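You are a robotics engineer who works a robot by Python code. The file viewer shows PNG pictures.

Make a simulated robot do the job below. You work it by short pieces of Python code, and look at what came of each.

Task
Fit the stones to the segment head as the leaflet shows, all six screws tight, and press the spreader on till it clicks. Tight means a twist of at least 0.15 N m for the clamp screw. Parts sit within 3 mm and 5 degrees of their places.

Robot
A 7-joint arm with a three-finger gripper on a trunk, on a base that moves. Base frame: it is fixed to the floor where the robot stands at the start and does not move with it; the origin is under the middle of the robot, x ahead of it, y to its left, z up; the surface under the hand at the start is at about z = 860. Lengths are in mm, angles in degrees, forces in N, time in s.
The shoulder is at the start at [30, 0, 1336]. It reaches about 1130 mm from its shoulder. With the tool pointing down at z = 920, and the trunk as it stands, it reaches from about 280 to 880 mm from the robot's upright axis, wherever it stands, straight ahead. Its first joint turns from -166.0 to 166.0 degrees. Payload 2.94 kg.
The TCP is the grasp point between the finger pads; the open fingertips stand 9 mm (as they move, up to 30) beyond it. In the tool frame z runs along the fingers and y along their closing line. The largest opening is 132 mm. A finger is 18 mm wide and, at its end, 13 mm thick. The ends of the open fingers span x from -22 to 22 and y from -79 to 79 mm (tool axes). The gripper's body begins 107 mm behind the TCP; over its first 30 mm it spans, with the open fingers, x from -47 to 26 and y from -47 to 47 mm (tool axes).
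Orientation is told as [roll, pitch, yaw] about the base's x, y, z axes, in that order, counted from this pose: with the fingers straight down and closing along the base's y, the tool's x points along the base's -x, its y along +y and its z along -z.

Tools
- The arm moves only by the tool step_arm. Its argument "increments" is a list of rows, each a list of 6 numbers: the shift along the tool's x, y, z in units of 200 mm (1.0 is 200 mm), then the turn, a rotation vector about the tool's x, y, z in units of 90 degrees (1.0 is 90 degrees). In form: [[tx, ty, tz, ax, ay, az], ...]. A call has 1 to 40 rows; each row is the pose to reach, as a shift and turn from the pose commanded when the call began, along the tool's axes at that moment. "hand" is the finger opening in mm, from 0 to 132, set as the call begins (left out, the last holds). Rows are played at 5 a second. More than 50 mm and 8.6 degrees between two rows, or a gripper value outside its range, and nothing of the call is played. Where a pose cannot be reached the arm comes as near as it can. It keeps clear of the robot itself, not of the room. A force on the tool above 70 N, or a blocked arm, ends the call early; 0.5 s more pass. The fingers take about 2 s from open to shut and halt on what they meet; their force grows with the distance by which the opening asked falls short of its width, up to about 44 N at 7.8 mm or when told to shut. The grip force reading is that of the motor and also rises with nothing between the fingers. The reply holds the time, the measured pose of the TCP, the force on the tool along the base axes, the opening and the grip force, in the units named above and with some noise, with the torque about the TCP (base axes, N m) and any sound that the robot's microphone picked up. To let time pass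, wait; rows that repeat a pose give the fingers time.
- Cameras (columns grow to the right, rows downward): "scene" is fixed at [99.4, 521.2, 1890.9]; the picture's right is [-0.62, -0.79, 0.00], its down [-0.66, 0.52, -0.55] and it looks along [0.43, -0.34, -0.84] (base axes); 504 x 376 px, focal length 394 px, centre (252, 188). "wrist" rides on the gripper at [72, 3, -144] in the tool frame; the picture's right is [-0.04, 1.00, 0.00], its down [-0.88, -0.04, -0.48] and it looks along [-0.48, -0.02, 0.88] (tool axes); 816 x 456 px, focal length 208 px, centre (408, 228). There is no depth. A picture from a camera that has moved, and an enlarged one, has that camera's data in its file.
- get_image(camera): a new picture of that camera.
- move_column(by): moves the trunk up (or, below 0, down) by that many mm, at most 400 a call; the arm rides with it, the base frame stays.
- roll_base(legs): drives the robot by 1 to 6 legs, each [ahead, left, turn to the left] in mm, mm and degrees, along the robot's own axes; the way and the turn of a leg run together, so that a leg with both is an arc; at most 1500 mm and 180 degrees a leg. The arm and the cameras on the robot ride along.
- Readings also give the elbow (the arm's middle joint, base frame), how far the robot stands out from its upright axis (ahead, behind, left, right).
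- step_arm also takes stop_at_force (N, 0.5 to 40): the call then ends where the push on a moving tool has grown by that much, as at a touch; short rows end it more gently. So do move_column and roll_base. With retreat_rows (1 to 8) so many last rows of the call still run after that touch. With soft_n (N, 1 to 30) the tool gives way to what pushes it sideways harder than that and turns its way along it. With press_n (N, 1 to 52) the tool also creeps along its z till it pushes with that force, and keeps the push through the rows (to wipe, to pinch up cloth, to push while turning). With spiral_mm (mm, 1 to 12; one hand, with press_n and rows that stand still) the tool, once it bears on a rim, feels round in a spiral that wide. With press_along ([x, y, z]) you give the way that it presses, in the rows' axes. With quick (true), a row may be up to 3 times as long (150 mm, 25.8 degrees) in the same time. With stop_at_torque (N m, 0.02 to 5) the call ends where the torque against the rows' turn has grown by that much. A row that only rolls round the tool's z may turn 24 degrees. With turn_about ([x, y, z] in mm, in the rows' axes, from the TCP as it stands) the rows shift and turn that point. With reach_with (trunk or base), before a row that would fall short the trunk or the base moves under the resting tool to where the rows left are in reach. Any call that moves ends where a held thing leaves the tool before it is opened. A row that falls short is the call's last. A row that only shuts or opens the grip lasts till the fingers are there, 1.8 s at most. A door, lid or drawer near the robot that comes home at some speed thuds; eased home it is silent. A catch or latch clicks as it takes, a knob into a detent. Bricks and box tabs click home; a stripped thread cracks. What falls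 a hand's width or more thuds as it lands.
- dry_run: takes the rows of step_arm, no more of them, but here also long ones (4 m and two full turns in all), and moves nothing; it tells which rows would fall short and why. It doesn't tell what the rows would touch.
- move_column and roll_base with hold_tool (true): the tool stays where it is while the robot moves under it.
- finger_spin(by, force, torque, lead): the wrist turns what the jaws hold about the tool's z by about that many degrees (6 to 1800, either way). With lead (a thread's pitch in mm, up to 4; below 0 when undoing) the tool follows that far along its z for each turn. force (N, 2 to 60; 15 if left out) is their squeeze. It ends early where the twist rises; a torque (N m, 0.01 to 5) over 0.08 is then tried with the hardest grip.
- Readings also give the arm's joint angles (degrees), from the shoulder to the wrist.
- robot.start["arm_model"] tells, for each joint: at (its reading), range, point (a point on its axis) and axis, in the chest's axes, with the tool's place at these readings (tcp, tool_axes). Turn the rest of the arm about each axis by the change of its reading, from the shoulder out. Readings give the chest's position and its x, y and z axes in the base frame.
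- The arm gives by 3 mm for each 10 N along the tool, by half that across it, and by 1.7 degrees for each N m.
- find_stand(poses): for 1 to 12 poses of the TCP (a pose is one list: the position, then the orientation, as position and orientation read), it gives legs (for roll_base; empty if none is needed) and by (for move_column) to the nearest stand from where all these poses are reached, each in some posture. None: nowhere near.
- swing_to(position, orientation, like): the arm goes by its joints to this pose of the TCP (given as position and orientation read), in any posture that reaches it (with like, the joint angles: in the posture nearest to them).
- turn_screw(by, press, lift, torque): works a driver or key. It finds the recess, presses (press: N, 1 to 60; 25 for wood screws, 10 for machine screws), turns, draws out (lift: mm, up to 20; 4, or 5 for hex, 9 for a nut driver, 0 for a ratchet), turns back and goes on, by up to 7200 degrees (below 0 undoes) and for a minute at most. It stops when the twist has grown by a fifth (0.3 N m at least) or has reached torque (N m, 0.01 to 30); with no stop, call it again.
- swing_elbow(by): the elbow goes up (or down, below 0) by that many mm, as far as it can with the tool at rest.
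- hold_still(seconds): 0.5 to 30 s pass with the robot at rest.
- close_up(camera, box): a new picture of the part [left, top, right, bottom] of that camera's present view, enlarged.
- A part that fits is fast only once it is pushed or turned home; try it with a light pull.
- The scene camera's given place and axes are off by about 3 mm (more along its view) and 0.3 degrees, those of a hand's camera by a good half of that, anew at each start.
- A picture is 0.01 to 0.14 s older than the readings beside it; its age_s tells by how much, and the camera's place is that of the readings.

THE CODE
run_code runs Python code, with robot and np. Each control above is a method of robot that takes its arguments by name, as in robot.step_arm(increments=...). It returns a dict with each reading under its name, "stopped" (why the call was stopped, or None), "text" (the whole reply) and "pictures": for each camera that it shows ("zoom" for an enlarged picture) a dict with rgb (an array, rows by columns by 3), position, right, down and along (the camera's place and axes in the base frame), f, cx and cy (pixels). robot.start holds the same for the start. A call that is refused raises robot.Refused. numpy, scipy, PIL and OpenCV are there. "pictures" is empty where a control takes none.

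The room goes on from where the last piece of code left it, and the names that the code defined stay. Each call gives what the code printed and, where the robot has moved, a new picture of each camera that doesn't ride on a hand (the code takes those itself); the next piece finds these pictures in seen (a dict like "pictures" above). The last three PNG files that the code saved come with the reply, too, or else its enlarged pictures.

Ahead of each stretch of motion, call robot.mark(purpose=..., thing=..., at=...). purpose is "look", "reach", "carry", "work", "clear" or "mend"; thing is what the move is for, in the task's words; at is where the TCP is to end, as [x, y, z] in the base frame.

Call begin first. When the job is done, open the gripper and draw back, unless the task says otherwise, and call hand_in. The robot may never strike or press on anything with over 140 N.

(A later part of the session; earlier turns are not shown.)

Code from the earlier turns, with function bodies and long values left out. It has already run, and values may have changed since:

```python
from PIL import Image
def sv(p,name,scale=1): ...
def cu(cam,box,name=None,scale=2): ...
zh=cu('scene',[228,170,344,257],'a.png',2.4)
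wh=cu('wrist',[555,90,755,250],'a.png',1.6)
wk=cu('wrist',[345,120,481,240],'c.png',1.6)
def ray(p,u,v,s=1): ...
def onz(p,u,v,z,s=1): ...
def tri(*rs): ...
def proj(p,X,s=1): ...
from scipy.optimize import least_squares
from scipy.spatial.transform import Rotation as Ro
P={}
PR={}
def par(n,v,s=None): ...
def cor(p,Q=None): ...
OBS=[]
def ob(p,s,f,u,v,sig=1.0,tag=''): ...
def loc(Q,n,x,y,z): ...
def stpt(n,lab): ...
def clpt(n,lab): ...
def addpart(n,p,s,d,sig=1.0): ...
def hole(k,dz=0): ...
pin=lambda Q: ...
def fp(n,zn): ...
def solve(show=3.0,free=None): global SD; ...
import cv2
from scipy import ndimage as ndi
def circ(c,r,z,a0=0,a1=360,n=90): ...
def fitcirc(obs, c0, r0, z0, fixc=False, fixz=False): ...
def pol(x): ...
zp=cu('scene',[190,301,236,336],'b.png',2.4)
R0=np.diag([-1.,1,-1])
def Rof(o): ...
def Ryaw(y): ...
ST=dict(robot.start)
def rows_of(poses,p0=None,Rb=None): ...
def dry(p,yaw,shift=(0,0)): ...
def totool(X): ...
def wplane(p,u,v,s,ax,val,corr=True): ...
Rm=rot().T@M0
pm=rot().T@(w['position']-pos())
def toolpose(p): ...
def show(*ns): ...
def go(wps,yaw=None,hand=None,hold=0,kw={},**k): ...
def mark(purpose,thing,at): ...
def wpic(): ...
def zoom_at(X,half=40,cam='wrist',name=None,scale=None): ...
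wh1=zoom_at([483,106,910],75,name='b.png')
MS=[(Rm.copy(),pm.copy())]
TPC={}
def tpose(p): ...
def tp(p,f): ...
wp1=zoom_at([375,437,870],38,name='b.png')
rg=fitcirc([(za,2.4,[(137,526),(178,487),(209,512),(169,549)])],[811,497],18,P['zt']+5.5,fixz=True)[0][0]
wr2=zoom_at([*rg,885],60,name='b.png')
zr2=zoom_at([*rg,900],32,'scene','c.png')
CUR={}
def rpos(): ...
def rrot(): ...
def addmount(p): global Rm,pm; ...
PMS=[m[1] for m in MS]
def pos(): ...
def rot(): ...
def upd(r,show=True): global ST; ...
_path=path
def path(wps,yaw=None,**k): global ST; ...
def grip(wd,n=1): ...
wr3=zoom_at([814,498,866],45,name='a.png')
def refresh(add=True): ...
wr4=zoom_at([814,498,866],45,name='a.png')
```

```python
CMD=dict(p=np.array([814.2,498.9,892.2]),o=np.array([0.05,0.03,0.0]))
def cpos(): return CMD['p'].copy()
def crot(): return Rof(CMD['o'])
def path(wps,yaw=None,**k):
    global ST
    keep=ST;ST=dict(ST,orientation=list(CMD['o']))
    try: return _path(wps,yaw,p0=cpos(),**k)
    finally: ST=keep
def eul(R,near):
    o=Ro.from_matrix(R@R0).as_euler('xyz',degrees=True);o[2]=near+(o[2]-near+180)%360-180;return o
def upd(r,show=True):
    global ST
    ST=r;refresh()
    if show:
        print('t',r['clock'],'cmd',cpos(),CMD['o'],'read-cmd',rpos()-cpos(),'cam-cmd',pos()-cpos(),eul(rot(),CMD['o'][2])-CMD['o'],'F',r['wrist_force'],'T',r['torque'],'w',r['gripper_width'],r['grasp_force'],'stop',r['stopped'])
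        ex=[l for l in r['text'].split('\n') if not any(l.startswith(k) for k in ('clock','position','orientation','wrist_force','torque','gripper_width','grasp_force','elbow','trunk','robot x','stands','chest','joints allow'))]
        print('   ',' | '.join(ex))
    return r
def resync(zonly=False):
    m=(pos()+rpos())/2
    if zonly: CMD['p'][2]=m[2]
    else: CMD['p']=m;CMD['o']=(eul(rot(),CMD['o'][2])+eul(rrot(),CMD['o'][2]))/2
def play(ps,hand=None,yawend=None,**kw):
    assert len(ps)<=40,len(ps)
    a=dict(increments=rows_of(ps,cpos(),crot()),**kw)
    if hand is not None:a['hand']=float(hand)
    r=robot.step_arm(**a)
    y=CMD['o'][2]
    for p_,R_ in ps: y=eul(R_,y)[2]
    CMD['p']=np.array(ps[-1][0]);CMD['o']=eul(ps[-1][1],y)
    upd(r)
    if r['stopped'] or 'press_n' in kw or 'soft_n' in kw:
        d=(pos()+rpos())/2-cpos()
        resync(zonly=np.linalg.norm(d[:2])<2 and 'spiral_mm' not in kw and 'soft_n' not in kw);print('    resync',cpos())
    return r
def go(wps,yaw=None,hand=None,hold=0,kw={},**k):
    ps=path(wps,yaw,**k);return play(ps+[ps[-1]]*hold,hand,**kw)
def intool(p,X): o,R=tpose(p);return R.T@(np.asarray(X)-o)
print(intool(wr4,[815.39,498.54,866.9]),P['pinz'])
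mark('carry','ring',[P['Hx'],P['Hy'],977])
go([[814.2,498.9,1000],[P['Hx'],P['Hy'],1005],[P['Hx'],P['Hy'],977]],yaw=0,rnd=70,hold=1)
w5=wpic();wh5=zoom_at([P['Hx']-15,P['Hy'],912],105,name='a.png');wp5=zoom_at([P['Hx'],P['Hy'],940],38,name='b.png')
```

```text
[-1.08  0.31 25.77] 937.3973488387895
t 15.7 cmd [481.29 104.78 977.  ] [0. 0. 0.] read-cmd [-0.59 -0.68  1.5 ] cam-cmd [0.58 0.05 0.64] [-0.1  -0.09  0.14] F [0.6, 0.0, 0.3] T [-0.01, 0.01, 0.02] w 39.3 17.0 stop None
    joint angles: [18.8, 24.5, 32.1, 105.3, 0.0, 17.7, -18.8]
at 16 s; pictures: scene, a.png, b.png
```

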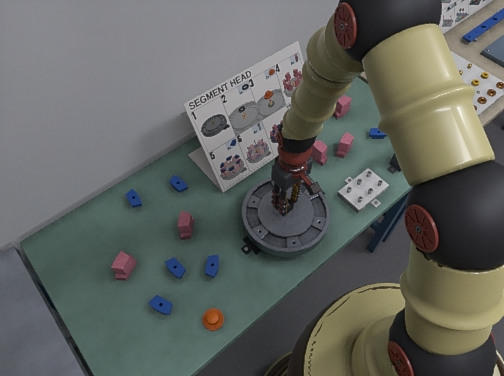

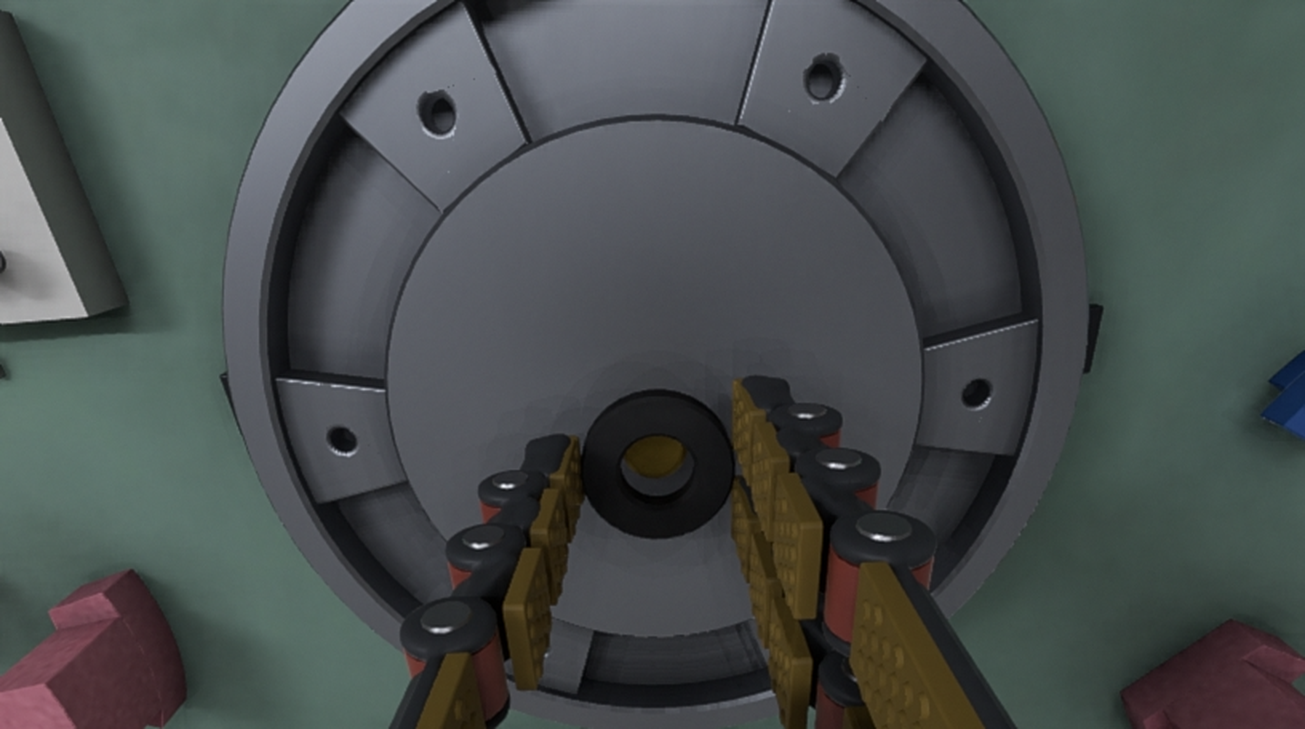

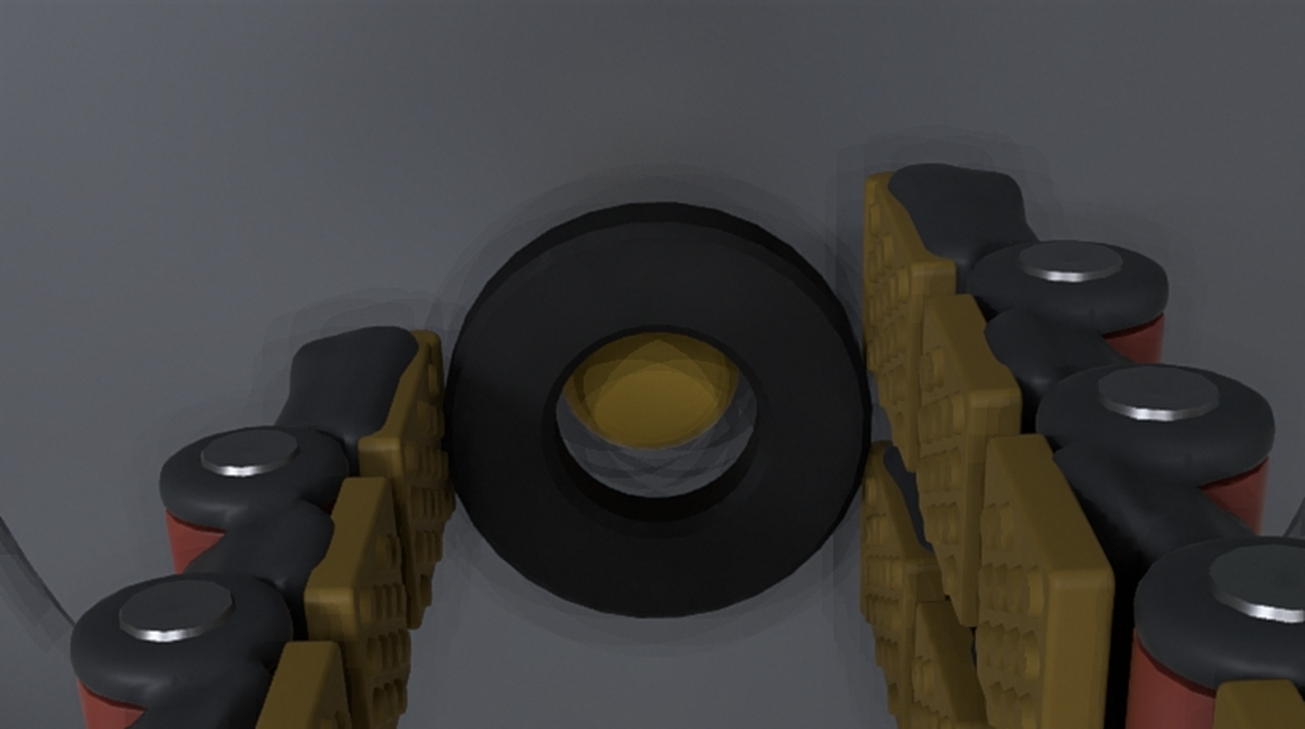

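```python
VK={}
def vkey(p,make=False):
    k=tuple(np.round(p['position'],1))
    if k not in VK and make:
        n=f'v{len(VK)}_';VK[k]=n
        for j in range(3): par(f'{n}p{j}',0,0.6);par(f'{n}r{j}',0,0.11)
    return VK.get(k)
def isscene(p): return abs(p['position'][2]-1890.9)<1
def rv(v):
    t=np.linalg.norm(v)
    if t<1e-12: return np.eye(3)
    K=np.array([[0,-v[2],v[1]],[v[2],0,-v[0]],[-v[1],v[0],0]])/t
    return np.eye(3)+np.sin(t)*K+(1-np.cos(t))*K@K
def ttrue(p,Q=None):
    Q=Q or P;o,R=tpose(p);n=vkey(p)
    if n is None: return o,R
    return o+np.array([Q[f'{n}p{j}'] for j in range(3)]),rv(np.radians([Q[f'{n}r{j}'] for j in range(3)]))@R
def cor(p,Q=None):
    Q=Q or P
    if isscene(p):
        c='s';M=np.array([p['right'],p['down'],p['along']]).T;o=np.array(p['position'])
    else:
        c='w';o,R=ttrue(p,Q);o=o+R@pm;M=R@Rm
    o=o+M@np.array([Q[f'{c}p{k}'] for k in range(3)]);M=M@rv(np.radians([Q[f'{c}r{k}'] for k in range(3)]))
    q=dict(p);q.update(position=o,right=M[:,0],down=M[:,1],along=M[:,2]);return q
def tp(p,f):
    def g(Q): o,R=ttrue(p,Q);return o+R@np.array(f(Q))
    return g
def intool(p,X): o,R=ttrue(p);return R.T@(np.asarray(X)-o)
def ob(p,s,f,u,v,sig=1.0,tag=''):
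    if not isscene(p): vkey(p,True)
    OBS.append((p,s,f,u,v,sig,tag))
for o in OBS:
    if not isscene(o[0]): vkey(o[0],True)
OBS[:]=[o for o in OBS if o[6]!='pad']
def padobs(p,view,s,lst,k,sig):
    for (u,v),x,sy,dz in lst: ob(p,s,tp(view,lambda Q,x=x,sy=sy,dz=dz:[x[0]*Q['fc']+x[1]*Q['fw'],sy*Q[f'fy{k}'],Q[f'fz{k}']-dz*Q['fl']]),u,v,sig=sig,tag='pad')
padobs(wk,wk,1.6,[((159,676),(0,-1),-1,0),((127,557),(0,1),-1,0),((35,652),(0,1),-1,1),((1165,420),(1,1),1,0),((1143,548),(1,-1),1,0),((1135,607),(-1,1),1,0),((1115,712),(-1,-1),1,0),((1225,633),(1,-1),1,1),((1270,490),(1,1),1,1)],0,4)
padobs(wr2,wr2,1.6,[((467,470),(0,-1),-1,0),((454,362),(0,1),-1,0),((847,259),(1,1),1,0),((843,375),(1,-1),1,0),((841,428),(-1,1),1,0),((838,530),(-1,-1),1,0)],1,4)
padobs(zr2,wr2,2.4,[((746,390),(0,1),-1,0),((509,590),(1,1),1,0)],1,3)
for k,uv in {5:(342,440),4:(437,113),3:(824,78),2:(977,393)}.items(): ob(wh5,1.6,hole(k),*uv,tag=f'hole{k}')
import time;t0=time.time();solve();print(time.time()-t0);show('s','w','f','z','H','v')
HC=[P['Hx'],P['Hy']]
print('ring',[ (intool(wp5,[*a[0][0],a[0][2]]),a[0][1],a[1]) for a in [fitcirc([(wp5,1.6,[(449,418),(871,418),(660,617),(511,562),(808,560)])],HC,20,ttrue(wp5)[0][2]-25.8,fixz=True)]])
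print('pin',intool(wp5,[*HC,P['pinz']]),ttrue(wp5)[0]-cpos())
print(fitcirc([(wp5,1.6,[(566,388),(648,449),(741,377),(600,433),(700,433)])],HC,9,P['pinz']-1.5,fixz=True),HC)
```

```text
rms 0.92
  out S4fo+ [ 4.4  -3.43]
  out S6to+ [-1.9  -3.56]
  out C3ti+ [-0.01 -3.14]
  out S2ti- [2.7  1.44]
9.393444299697876
{'sp0': (1.0, 1.2), 'sr0': (-0.01, 0.05), 'sp1': (-0.21, 1.2), 'sr1': (-0.16, 0.05), 'sp2': (3.96, 1.67), 'sr2': (-0.0, 0.05), 'wp0': (-1.62, 0.3), 'wr0': (0.02, 0.08), 'wp1': (0.81, 0.52), 'wr1': (-0.02, 0.07), 'wp2': (-2.79, 1.5), 'wr2': (0.02, 0.07), 'zt': (860.87, 1.52), 'sxo': (14.1, 0.1), 'sxi': (-14.0, 0.0), 'syo': (24.76, 0.08), 'syi': (18.47, 0.08), 'sh': (60.47, 0.17), 'fxo': (11.05, 0.1), 'fyo': (36.18, 0.08), 'fyi': (27.62, 0.09), 'fh': (18.67, 0.18), 'Hx': (480.63, 0.71), 'Hy': (104.59, 0.38), 'Ha': (-28.1, 0.07), 'Hr': (97.03, 0.13), 'Hz': (912.0, 1.49), 'scz': (899.81, 1.5), 'fw': (8.77, 0.16), 'fc': (13.12, 0.2), 'fz0': (8.22, 0.92), 'fy0': (67.16, 0.58), 'fl': (26.66, 0.72), 'fz1': (28.86, 1.14), 'fy1': (28.72, 0.29), 'v0_p0': (0.07, 0.47), 'v0_r0': (0.0, 0.07), 'v0_p1': (-0.01, 0.48), 'v0_r1': (-0.03, 0.08), 'v0_p2': (0.11, 0.41), 'v0_r2': (0.05, 0.06), 'v1_p0': (0.22, 0.4), 'v1_r0': (-0.01, 0.07), 'v1_p1': (-0.02, 0.37), 'v1_r1': (-0.01, 0.08), 'v1_p2': (-0.35, 0.4), 'v1_r2': (0.0, 0.06), 'v2_p0': (0.31, 0.56), 'v2_r0': (-0.02, 0.11), 'v2_p1': (-0.16, 0.56), 'v2_r1': (-0.01, 0.11), 'v2_p2': (0.23, 0.52), 'v2_r2': (0.09, 0.11), 'v3_p0': (-0.68, 0.38), 'v3_r0': (0.01, 0.1), 'v3_p1': (0.24, 0.37), 'v3_r1': (0.03, 0.11), 'v3_p2': (0.05, 0.43), 'v3_r2': (-0.1, 0.09)}
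ring [(array([-0.54,  0.63, 25.8 ]), np.float64(19.595695246391383), array([-0.03,  0.02, -0.01,  0.04, -0.02]))]
pin [ 0.61 -0.42 39.94] [-0.1   0.29  0.69]
((array([481.32, 105.04]), np.float64(8.953837206976177), 936.2506277758841), array([-0.04,  0.12,  0.06,  0.02, -0.15])) [480.6268240293253, 104.58763544491968]
at 16 s; pictures: none, as the robot has not moved
```

```python
c=cpos()+[-0.9,-0.8,0];PINXY=c[:2].copy()
mark('carry','ring',[c[0],c[1],948])
go([[c[0],c[1],972],[c[0],c[1],946]],yaw=0,rnd=3,kw=dict(stop_at_force=5),vmax=4)
wp6=zoom_at([P['Hx'],P['Hy'],925],38,name='b.png')
```

```text
t 18.4 cmd [480.39 103.98 946.  ] [0. 0. 0.] read-cmd [0.51 1.12 4.5 ] cam-cmd [0.8  0.12 4.27] [-0.05 -0.08  0.11] F [-0.2, 0.2, 0.1] T [-0.02, 0.0, 0.04] w 39.3 16.7 stop stopped in row 11: the force on the tool changed by as much as was asked; the commanded pose now lies on the row's line, as far along as the tool got
    joint angles: [18.8, 27.4, 33.4, 103.5, 0.0, 15.3, -18.8] | stopped in row 11: the force on the tool changed by as much as was asked; the commanded pose now lies on the row's line, as far along as the tool got
    resync [480.39 103.98 950.39]
at 18 s; pictures: scene, b.png
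```

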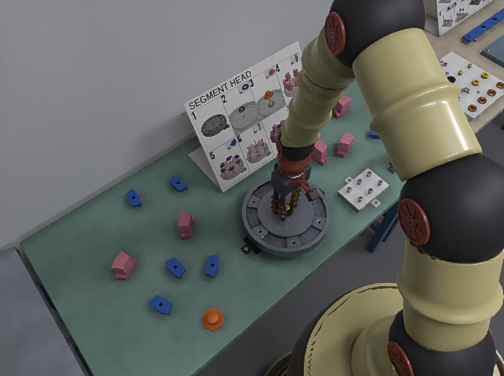

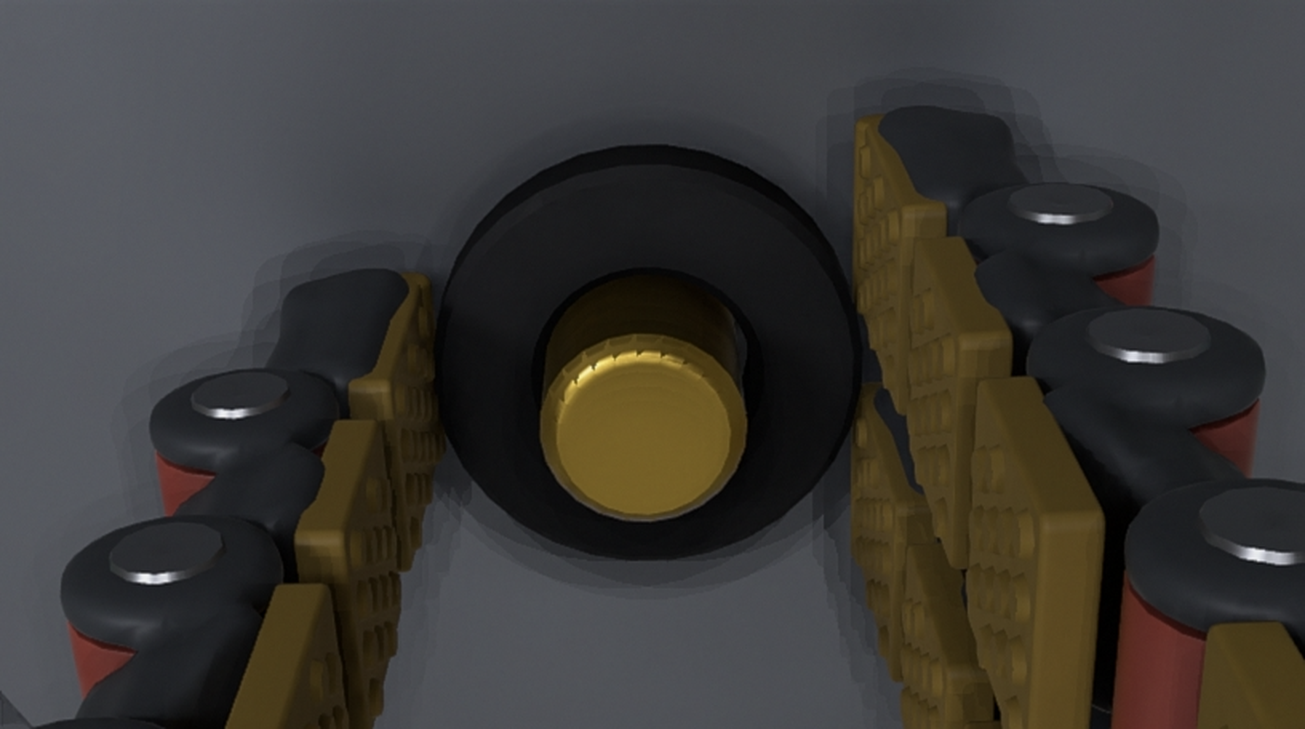

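```python
print('top',fitcirc([(zp,2.4,[(488,420),(592,312),(696,415),(590,520)]),(wp1,1.6,[(674,405),(770,307),(700,436),(700,346)])],[375,437],10,885))
print('knob edge',fitcirc([(zp,2.4,[(440,430),(596,273),(748,425),(594,584)]),(wp1,1.6,[(609,415),(775,269),(650,464),(819,315),(660,328)])],[375,437],14,882))
print('knob foot',fitcirc([(zp,2.4,[(598,617),(710,570)]),(wp1,1.6,[(523,415),(560,338),(660,274),(560,462)])],[375,437],14,868))
print('flange top',fitcirc([(zp,2.4,[(333,480),(620,192),(879,460),(600,750)]),(wp1,1.6,[(437,455),(720,190),(520,537),(798,255),(520,298)])],[375,437],27,866))
print('flange bot',fitcirc([(zp,2.4,[(600,763),(790,685)]),(wp1,1.6,[(399,455),(500,272),(425,360),(600,208)])],[375,437],27,861))
print('pin top',fitcirc([(wp6,1.6,[(541,428),(747,428),(644,521),(644,336)])],HC,9,P['pinz']-1.5,fixz=True),tpose(wp6)[0])
```

```text
top ((array([374.06, 434.73]), np.float64(9.865828111854137), np.float64(885.6611873834808)), array([-0.14, -0.28,  0.58,  0.4 , -0.21, -0.78,  0.36,  0.07]))
knob edge ((array([373.93, 434.85]), np.float64(14.81078079399036), np.float64(881.6205610357863)), array([-0.07, -0.14,  0.39,  0.29,  0.29, -0.31, -0.  ,  0.01, -0.44]))
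knob foot ((array([373.9 , 434.94]), np.float64(14.895906717991194), np.float64(868.6718450065665)), array([-0.01,  0.3 ,  0.05, -0.06, -0.26, -0.01]))
flange top ((array([373.93, 434.95]), np.float64(26.824119275053967), np.float64(867.7013954777193)), array([-0.3 , -0.18,  0.32,  0.4 ,  0.31, -0.04,  0.27, -0.15, -0.63]))
flange bot ((array([373.57, 435.  ]), np.float64(26.437400581728344), np.float64(860.4895933879104)), array([-0.02,  0.15, -0.1 , -0.24,  0.28, -0.07]))
pin top ((array([482.05, 103.89]), np.float64(8.997814290015885), 936.2506277758841), array([ 0.04,  0.04, -0.04, -0.05])) [481.2  104.1  950.27]
at 18 s; pictures: none, as the robot has not moved
```

```python
mark('clear','ring',cpos()+[0,0,40]);grip(48)
SP=np.array([373.9,434.9])
mark('reach','spreader',[*SP,925])
c=cpos();go([[c[0],c[1],1000],[*SP,985],[*SP,925]],yaw=0,rnd=50,hold=1)
wp7=zoom_at([*SP,880],45,name='a.png');zh7=zoom_at([*HC,920],32,'scene','b.png')
```

```text
t 19.4 cmd [480.39 103.98 950.39] [0. 0. 0.] read-cmd [ 0.41  1.42 -0.29] cam-cmd [ 0.58  0.6  -0.53] [-0.03 -0.04  0.09] F [0.4, -0.5, -0.8] T [0.01, -0.02, -0.02] w 48.3 0.1 stop None
    mean force: [0.11, -0.06, 0.11] | joint angles: [18.8, 27.5, 33.4, 103.4, 0.1, 15.3, -18.9]
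t 23.2 cmd [373.9 434.9 925. ] [0. 0. 0.] read-cmd [-0.2  0.1 -3.1] cam-cmd [ 0.1   0.66 -1.35] [-0.12  0.01  0.09] F [0.3, -0.7, -1.2] T [0.02, -0.01, 0.01] w 48.3 0.0 stop None
    joint angles: [-27.3, 22.8, 41.4, 111.0, -1.4, 4.5, 28.6]
at 23 s; pictures: scene, a.png, b.png
```

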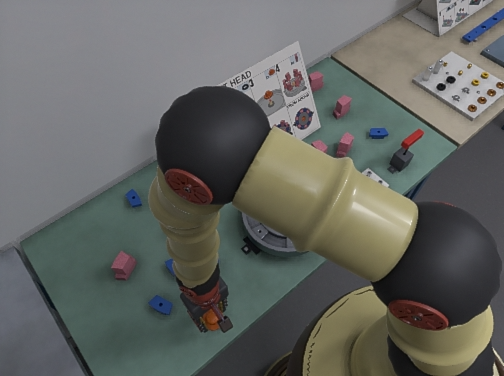

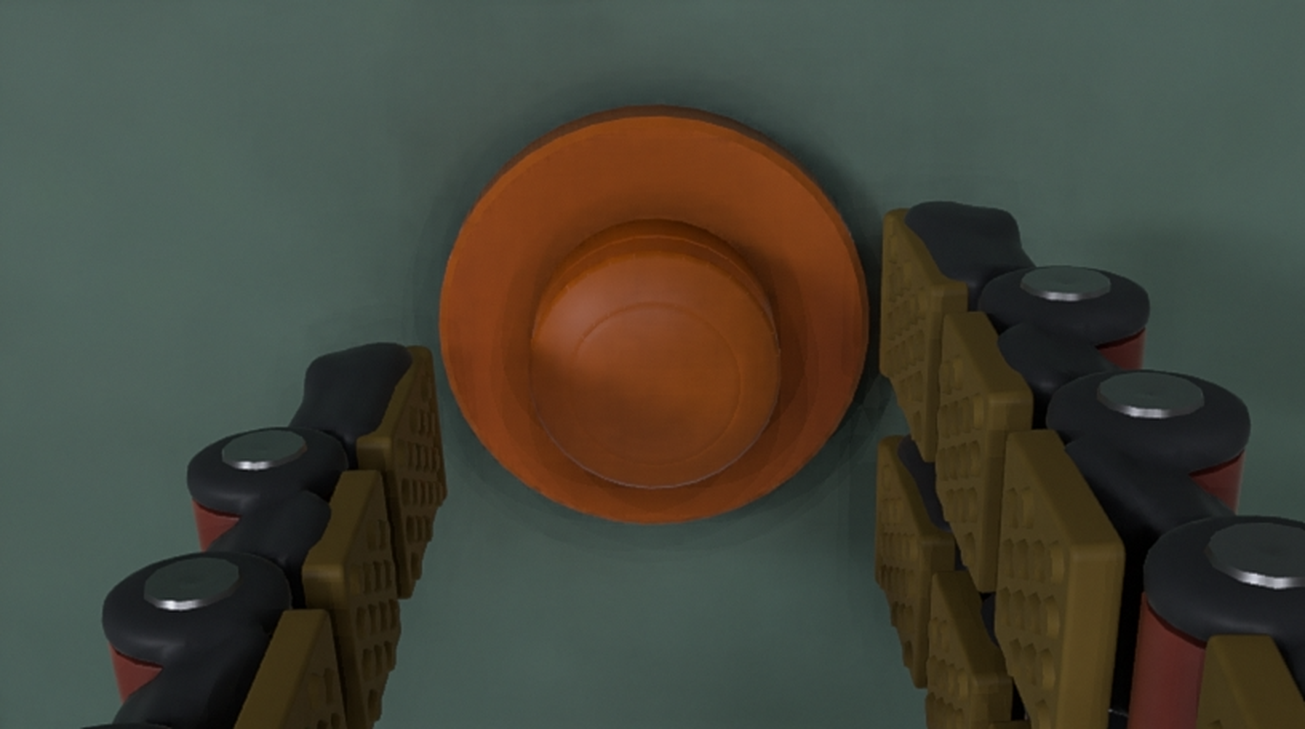

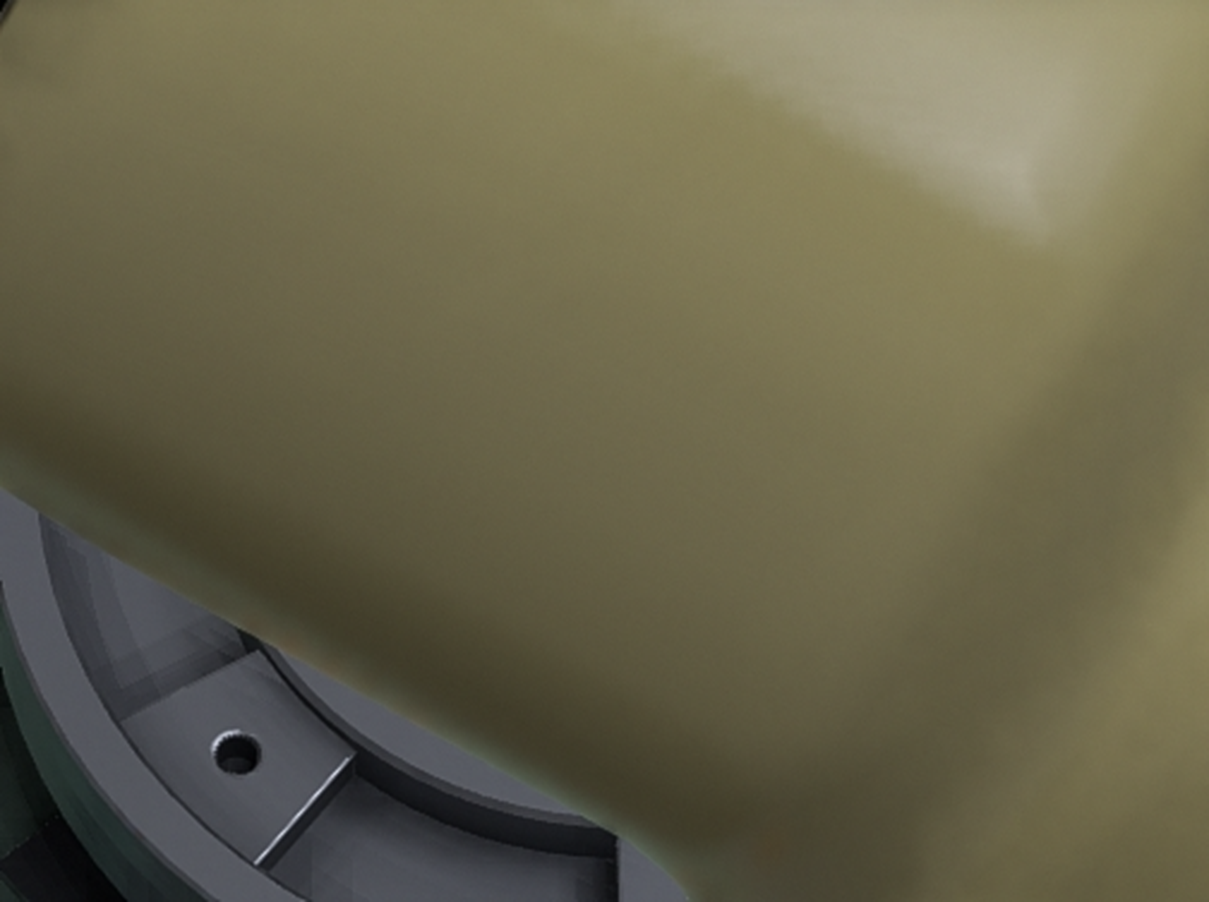

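```python
a=fitcirc([(wp7,1.6,[(439,322),(869,315),(655,524),(500,471),(808,467)])],SP,27,867.5);print(a)
a=fitcirc([(wp7,1.6,[(439,322),(869,315),(655,524),(500,471),(808,467)])],SP,27,867.5,fixz=True);print(a,intool(wp7,[*a[0][0],867.5]))
b=fitcirc([(wp7,1.6,[(530,370),(780,365),(655,488),(655,252)])],SP,15,881.6,fixz=True);print(b,intool(wp7,[*b[0][0],881.6]))
d=intool(wp7,[*(a[0][0]+b[0][0])/2,875]);dd=crot()@d;print(dd)
```

```text
((array([300.38, 437.11]), np.float64(0.025917431126537605), np.float64(1069.149402078107)), array([-0., -0., -0.,  0.,  0.]))
((array([374.96, 435.04]), np.float64(27.154202269466584), 867.5), array([-0.18, -0.02, -0.46,  0.44,  0.22])) [-0.97 -0.4  56.15]
((array([374.7 , 435.19]), np.float64(14.878660720388394), 881.6), array([-0.05, -0.05,  0.05,  0.06])) [-0.71 -0.28 42.05]
[  0.84  -0.34 -48.65]
at 23 s; pictures: none, as the robot has not moved
```

```python
c=cpos()+[0.7,-0.3,0]
mark('reach','spreader',[c[0],c[1],901])
go([[c[0],c[1],901]],yaw=0,hand=42,kw=dict(stop_at_force=6))
grip(20)
wp8=zoom_at([*SP,875],45,name='a.png')
```

```text
t 24.5 cmd [374.6 434.6 901. ] [0. 0. 0.] read-cmd [-0.1  0.6 -1.4] cam-cmd [-0.38  0.51 -1.85] [-0.02  0.06  0.08] F [0.0, 0.4, 0.4] T [0.0, 0.04, 0.01] w 42.0 0.1 stop None
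    joint angles: [-27.2, 25.9, 42.6, 108.7, -1.2, 2.5, 28.3]
t 26.2 cmd [374.6 434.6 901. ] [0. 0. 0.] read-cmd [ 0.2  1.  -1.4] cam-cmd [-0.04  0.88 -1.8 ] [0.02 0.05 0.04] F [-0.8, -0.9, -0.3] T [0.05, 0.03, -0.04] w 29.1 42.6 stop None
    mean force: [-0.05, -0.21, 0.07] | joint angles: [-27.2, 26.0, 42.5, 108.7, -0.2, 2.5, 27.4]
at 26 s; pictures: scene, a.png
```

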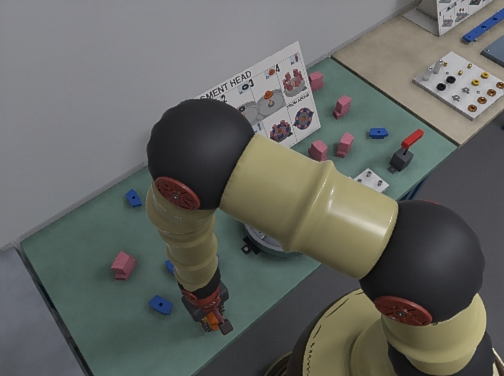

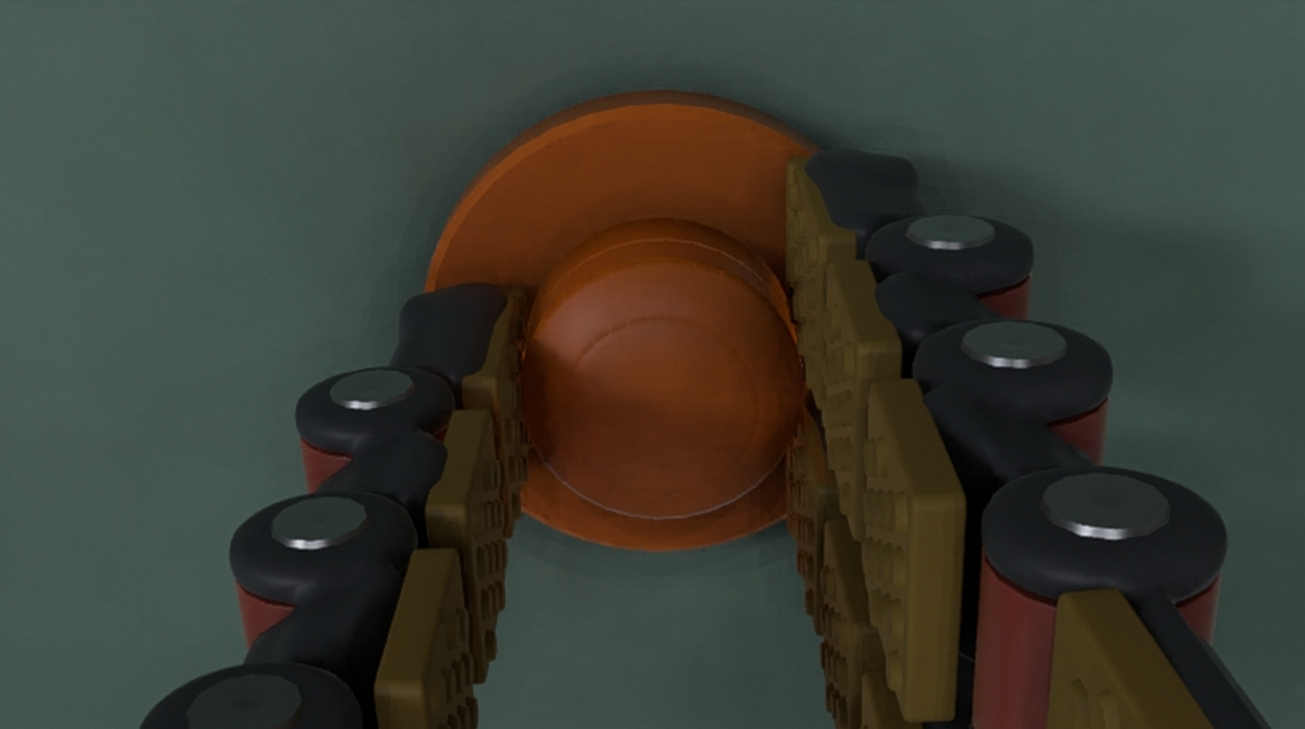

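```python
c=cpos()
mark('carry','spreader',[480.6,103.7,981])
go([[c[0],c[1],1005],[480.6,103.7,1005],[480.6,103.7,981]],yaw=0,rnd=70,hold=1)
wh9=zoom_at([P['Hx']-15,P['Hy'],912],105,name='a.png');wp9=zoom_at([P['Hx'],P['Hy'],950],38,name='b.png')
```

```text
t 29.9 cmd [480.6 103.7 981. ] [0. 0. 0.] read-cmd [ 0.7  0.1 -2.3] cam-cmd [ 1.14 -0.5  -1.3 ] [0.06 0.04 0.09] F [-0.6, -0.3, -0.7] T [0.0, 0.02, -0.02] w 29.1 43.2 stop None
    joint angles: [19.0, 23.3, 34.6, 103.5, 0.2, 18.2, -19.2]
at 30 s; pictures: scene, a.png, b.png
```

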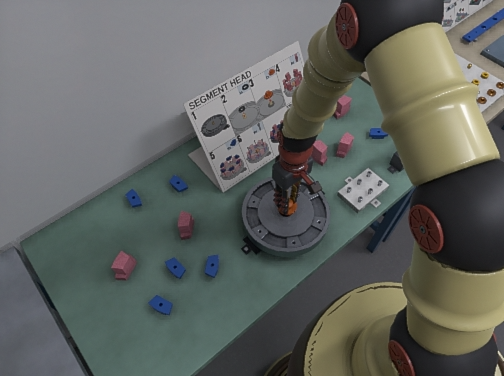

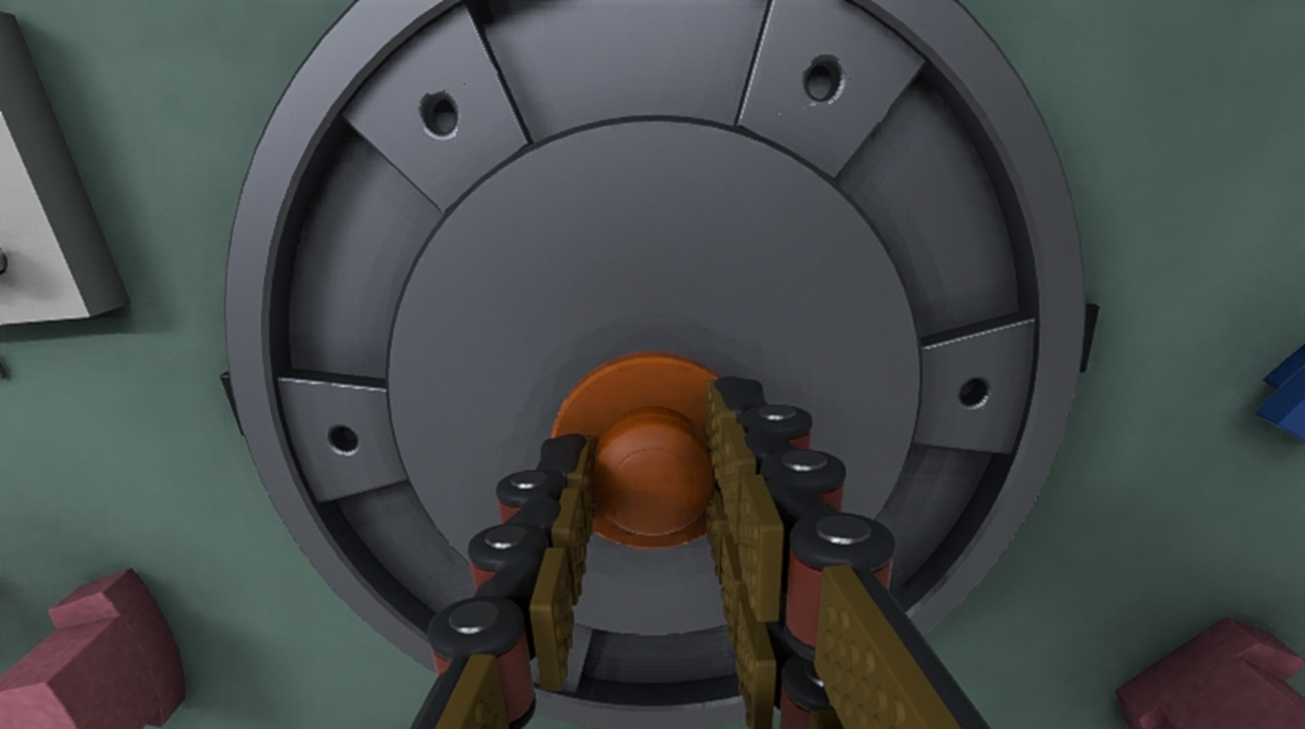

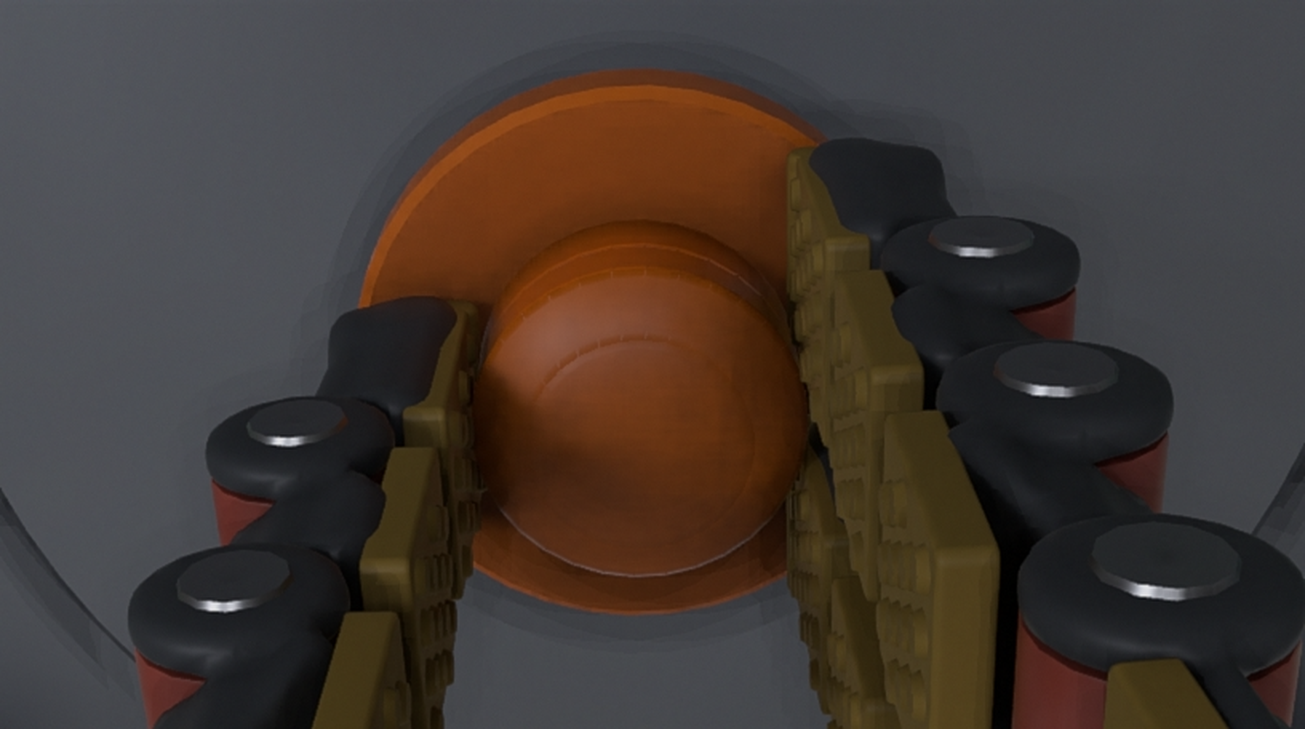

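```python
HZ={k:zoom_at(hole(k)(P),38) for k in (2,3,4,5)}
def crop(p,X,h=60,s=3):
    u,v=proj(cor(p),X);u,v=int(round(u)),int(round(v));im=Image.fromarray(np.asarray(p['rgb']).astype(np.uint8))
    return np.array(im.crop((u-h,v-h,u+h,v+h)).resize((2*h*s,2*h*s),Image.BICUBIC)),(u-h,v-h)
ims=[]
for k,p in HZ.items():
    im,o=crop(p,hole(k)(P),55);ims.append(im);print(k,o)
    for r in (3.4,4.6):
        for u,v in (proj(cor(p),circ(hole(k)(P),r,P['Hz'],n=17))-o)*3: cv2.circle(im,(int(u),int(v)),1,(255,0,0),-1)
Image.fromarray(np.hstack(ims)).save('a.png')
```

```text
2 (355, 172)
3 (354, 170)
4 (351, 176)
5 (351, 174)
at 30 s; pictures: a.png
```

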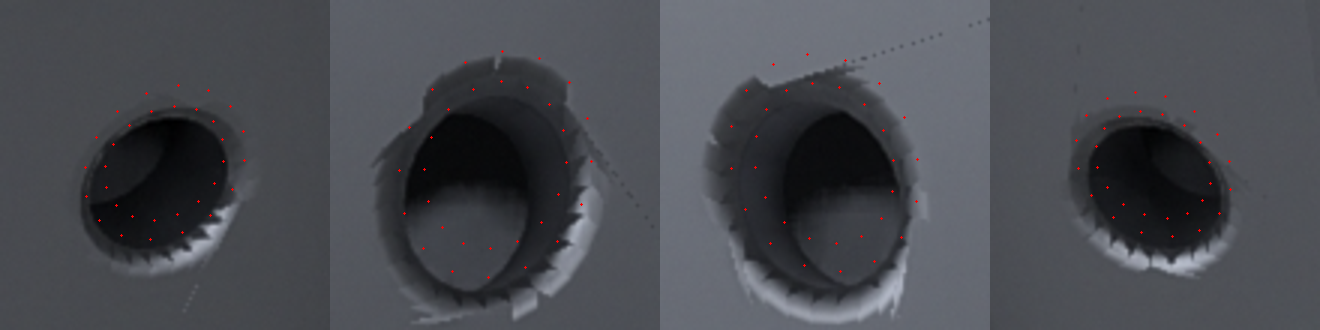

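```python
IMC={}
def fimg(p):
    if id(p) not in IMC: IMC[id(p)]=(p,ndi.gaussian_filter(np.log(np.asarray(p['rgb'],float)+25)*100,(0.7,0.7,0)))
    return IMC[id(p)][1]
def pj(q,X):
    c=(X-q['position'])@np.array([q['right'],q['down'],q['along']]).T
    return np.stack([q['cx']+q['f']*c[:,0]/c[:,2],q['cy']+q['f']*c[:,1]/c[:,2]],1)
def search(p,uv,n,R):
    im=fimg(p);s=np.arange(-R-1,R+1.01,0.5);t=np.stack([-n[:,1],n[:,0]],1);prof=0
    for k in (-2,-1,0,1,2):
        xy=uv[:,None]+n[:,None]*s[None,:,None]+t[:,None]*k-0.5
        prof=prof+np.stack([ndi.map_coordinates(im[...,c],[xy[...,1],xy[...,0]],order=1,mode='nearest') for c in range(3)],-1)/5
    g=np.linalg.norm(prof[:,2:]-prof[:,:-2],axis=-1);s=s[1:-1]
    pk=np.zeros_like(g,bool);pk[:,1:-1]=(g[:,1:-1]>=g[:,2:])&(g[:,1:-1]>=g[:,:-2])
    sc=np.sqrt(g)*pk*np.exp(-0.5*(s/(R*0.9))**2);i=np.clip(sc.argmax(1),1,len(s)-2);r=np.arange(len(i))
    a,b,c=g[r,i-1],g[r,i],g[r,i+1];off=s[i]+0.5*np.clip(0.5*(a-c)/(a-2*b+c-1e-9),-1,1)
    return off,np.clip((b-1.5)/5,0,1)*(sc.max(1)>0)
def hitbox(o,X,lo,hi):
    d=X-o;d=np.where(np.abs(d)<1e-9,1e-9,d);t0=(np.array(lo)-o)/d;t1=(np.array(hi)-o)/d
    a=np.minimum(t0,t1).max(1);b=np.maximum(t0,t1).min(1);return (a<b)&(a<0.999)&(b>0)
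def handmask(p,X,wd):
    o,R=ttrue(p);c=R.T@(cor(p)['position']-o);Y=(X-o)@R;h=wd/2
    m=hitbox(c,Y,[-11,-h-19,-60],[11,-h+0.8,31])|hitbox(c,Y,[-24,h-0.8,-60],[24,h+19,31])
    m|=hitbox(c,Y,[-11,-max(h,18)-19,-110],[11,-h+0.8,-55])|hitbox(c,Y,[-24,h-0.8,-110],[24,max(h,18)+19,-55])
    return m|hitbox(c,Y,[-60,-60,-140],[27,60,-104])
def track(items,free,radii=(8,5,3,2.5),prior=None,verbose=True):
    """items: (pic, fn(Q)->(X,T), vis(X)->mask or None); free: names in P"""
    pri={n:PR[n] for n in free if n in PR};pri.update(prior or {})
    for R in radii:
        E=[]
        for p,fn,vis in items:
            q=cor(p);X,T=fn(P);uv=pj(q,X);t=pj(q,X+0.2*T)-uv;t/=np.linalg.norm(t,axis=1)[:,None]+1e-12;n=np.stack([-t[:,1],t[:,0]],1)
            Hh,W=p['rgb'].shape[:2];ok=(uv[:,0]>6)&(uv[:,0]<W-6)&(uv[:,1]>6)&(uv[:,1]<Hh-6)
            if vis is not None: ok&=vis(X)
            if ok.sum()==0: continue
            off,wt=search(p,uv[ok],n[ok],R);E.append((p,fn,ok,uv[ok]+n[ok]*off[:,None],n[ok],wt))
        def res(x,full=False):
            Q=dict(P);Q.update(zip(free,x));out=[];cq={}
            for p,fn,ok,e,n,wt in E:
                if id(p) not in cq: cq[id(p)]=cor(p,Q)
                out.append(((pj(cq[id(p)],fn(Q)[0][ok])-e)*n).sum(1)*(1 if full else wt))
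            if full: return out
            r=np.concatenate(out);k=max(R/5,0.5);r=np.sign(r)*k*np.sqrt(np.log1p((r/k)**2))/0.9
            return np.r_[r,[(Q[n]-m)/s for n,(m,s) in pri.items()]]
        r=least_squares(res,[P[n] for n in free],x_scale='jac',max_nfev=15);P.update(zip(free,map(float,r.x)))
    out=res(r.x,True);wt=np.concatenate([e[5] for e in E]);rr=np.concatenate(out)
    SD.update(zip(free,np.sqrt(np.diag(np.linalg.pinv(r.jac.T@r.jac)))))
    if verbose: print('track n',int((wt>0.3).sum()),'of',len(wt),'inl',int(((np.abs(rr)<0.8)&(wt>0.3)).sum()),'med',np.median(np.abs(rr[wt>0.3])).round(2))
    return [(e[0],e[3],o,e[5]) for e,o in zip(E,out)]
def overlay(p,E,name=None,s=1.6,extra=()):
    im=cv2.resize(np.asarray(p['rgb']).astype(np.uint8),None,fx=s,fy=s,interpolation=cv2.INTER_CUBIC)
    for pp,e,r,wt in E:
        if pp is p:
            for (u,v),rr,ww in zip(e*s,r,wt):
                if ww>0.3: cv2.circle(im,(int(u),int(v)),1,(0,255,0) if abs(rr)<0.8 else (255,0,0),-1)
    for X in extra:
        for u,v in pj(cor(p),np.atleast_2d(X))*s: cv2.circle(im,(int(u),int(v)),1,(255,255,0),-1)
    if name: Image.fromarray(im).save(name)
    return im
for n,v in dict(hro=124.6,hzo=4.3,hrp=78.4,hzp=5.7,hri=114.3,hzi=5.7,hpa=10.7).items(): par(n,v,2)
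def hcirc(rn,zn,n=120):
    a=np.linspace(0,2*np.pi,n,endpoint=False);U=np.stack([np.cos(a),np.sin(a),0*a],1);T=np.stack([-np.sin(a),np.cos(a),0*a],1)
    return lambda Q:(np.array([Q['Hx'],Q['Hy'],Q['Hz']+Q[zn]])+U*Q[rn],T)
def hpads(ks=range(6)):
    rr=np.linspace(86,107,7);K=np.array([(k,s,r) for k in ks for s in (-1,1) for r in rr])
    def f(Q):
        a=np.radians(Q['Ha']+60*K[:,0]+K[:,1]*Q['hpa']);U=np.stack([np.cos(a),np.sin(a),0*a],1)
        return np.array([Q['Hx'],Q['Hy'],Q['Hz']])+U*K[:,2:3],U
    return f
for k,uv in {5:(343,440),4:(439,115),3:(823,80),2:(974,393)}.items(): ob(wh9,1.6,hole(k),*uv,sig=2,tag=f'hole{k}')
def vnames(p): n=vkey(p,True);return [f'{n}{a}{j}' for a in 'pr' for j in range(3)]
solve(free=lambda n:n in vnames(wh9))
it=[]
for p,wd in ((zh,None),(wh,132),(wh1,132),(wh5,39),(wh9,29)):
    vis=(lambda X,p=p,wd=wd:~handmask(p,X,wd)) if wd else None
    it+=[(p,hcirc('hro','hzo'),vis),(p,hcirc('hrp','hzp'),vis),(p,hcirc('hri','hzi'),vis),(p,hpads(),vis)]
E=track(it,['hro','hzo','hrp','hzp','hri','hzi','hpa','Ha']+vnames(wh5)+vnames(wh9),radii=(3,2.5,2));show('h','H',vkey(wh5),vkey(wh9))
overlay(wh9,E,'a.png');overlay(zh,E,'b.png',2)
```

```text
rms 0.92
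  out S4fo+ [ 4.4  -3.43]
  out S6to+ [-1.91 -3.56]
  out C3ti+ [-0.01 -3.14]
  out S2ti- [2.7  1.44]
  out pad [ 2.96 -0.61]
track n 1698 of 1760 inl 1399 med 0.3
{'Hx': (480.63, 0.0), 'Hy': (104.59, 0.0), 'Ha': (-28.06, 0.03), 'Hr': (97.03, 0.0), 'Hz': (912.0, 0.0), 'v3_p0': (-0.97, 0.11), 'v3_r0': (0.01, 0.07), 'v3_p1': (0.0, 0.12), 'v3_r1': (0.03, 0.07), 'v3_p2': (0.4, 0.09), 'v3_r2': (-0.09, 0.05), 'hro': (124.26, 0.06), 'hzo': (5.24, 0.08), 'hrp': (78.54, 0.03), 'hzp': (5.56, 0.07), 'hri': (114.39, 0.04), 'hzi': (5.66, 0.06), 'hpa': (10.63, 0.02), 'v4_p0': (-1.18, 0.12), 'v4_r0': (-0.04, 0.07), 'v4_p1': (0.31, 0.12), 'v4_r1': (0.05, 0.07), 'v4_p2': (-0.28, 0.09), 'v4_r2': (-0.04, 0.05)}
at 30 s; pictures: a.png, b.png
```

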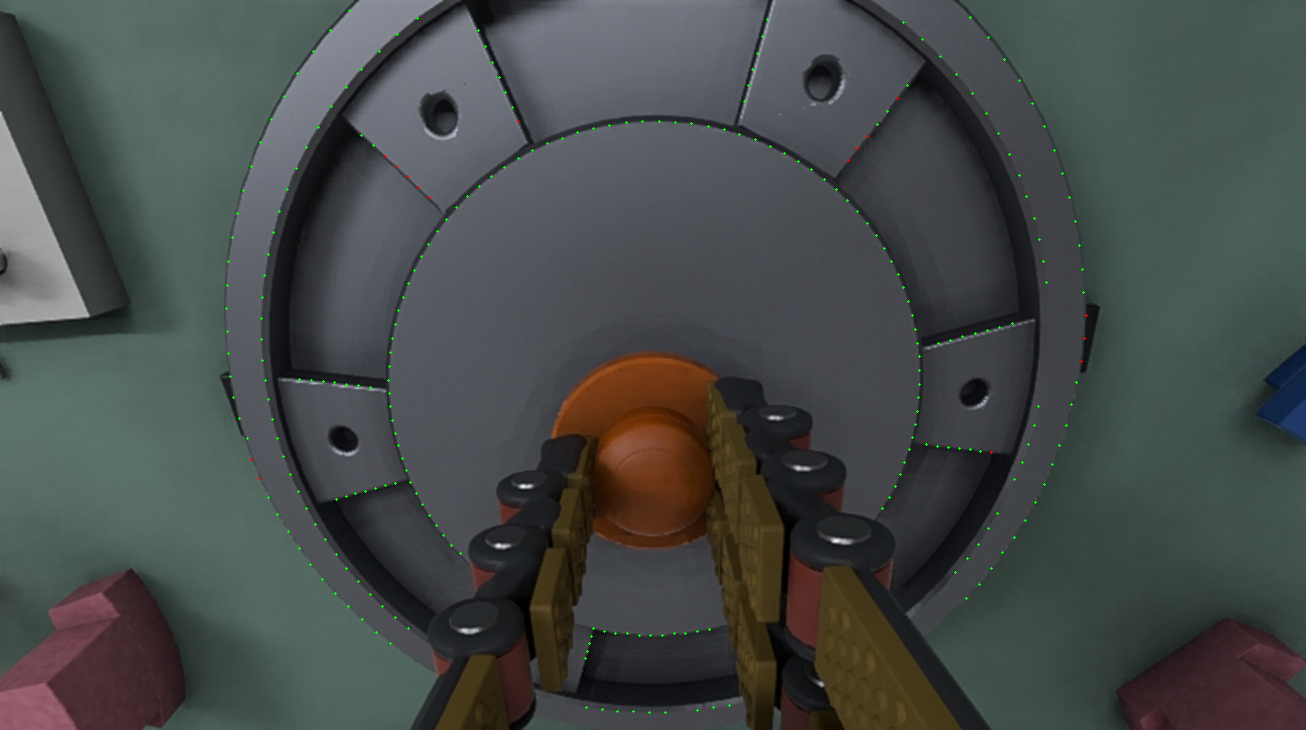

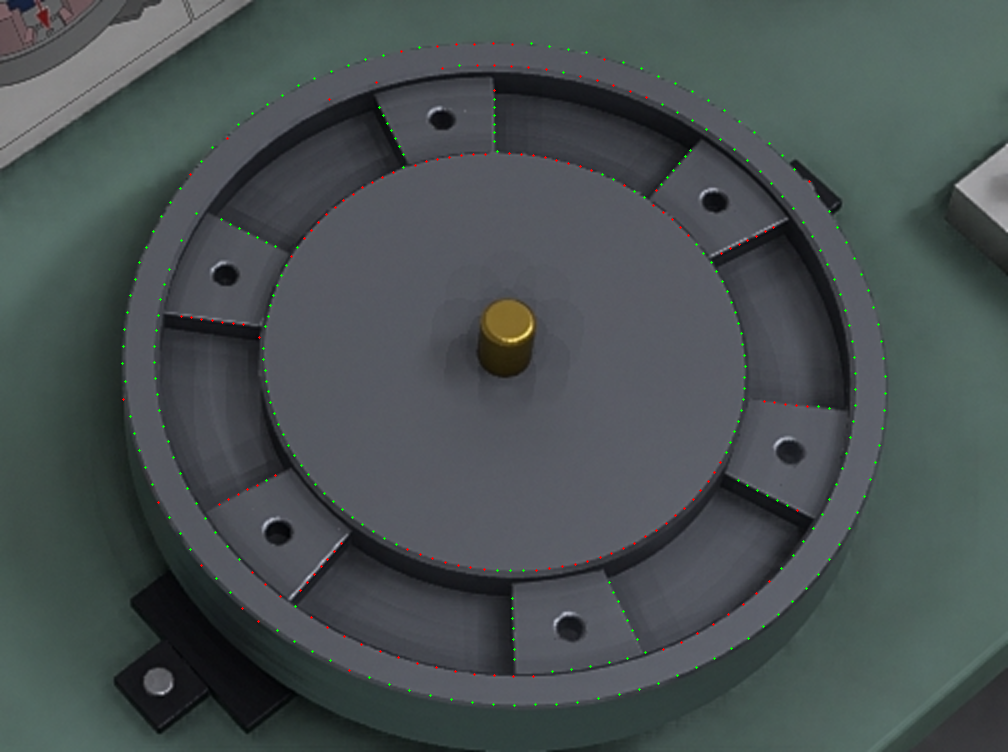

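```python
o,R=ttrue(wp9);print('true-cmd',o-cpos())
b=fitcirc([(wp9,1.6,[(474,420),(810,420),(640,577),(640,270)])],HC,15,o[2]-17.6,fixz=True);print(b,intool(wp9,[*b[0][0],b[0][2]]))
a=fitcirc([(wp9,1.6,[(640,85),(640,614),(364,306),(480,140)])],HC,27,o[2]-31.5,fixz=True);print(a,intool(wp9,[*a[0][0],a[0][2]]))
HC=[P['Hx'],P['Hy']];print(HC,intool(wp9,[*HC,937]))
print('pin in ring view',fitcirc([(wp5,1.6,[(566,388),(648,449),(741,377),(600,433),(700,433)])],HC,9,P['pinz']-1.5,fixz=True))
```

```text
true-cmd [-0.04 -0.19 -1.58]
((array([480.39, 103.98]), np.float64(14.96461167080768), np.float64(961.8203269311689)), array([ 0.02,  0.02, -0.02, -0.02])) [ 0.14  0.47 17.6 ]
((array([480.23, 104.39]), np.float64(26.934116912220556), np.float64(947.9203269311689)), array([ 0.14, -0.03,  0.14, -0.25])) [ 0.27  0.87 31.5 ]
[480.6268240293253, 104.58763544491968] [-0.14  1.06 42.42]
pin in ring view ((array([481.17, 104.8 ]), np.float64(8.970634969197365), 936.2506277758841), array([-0.04,  0.12,  0.06,  0.02, -0.15]))
at 30 s; pictures: none, as the robot has not moved
```

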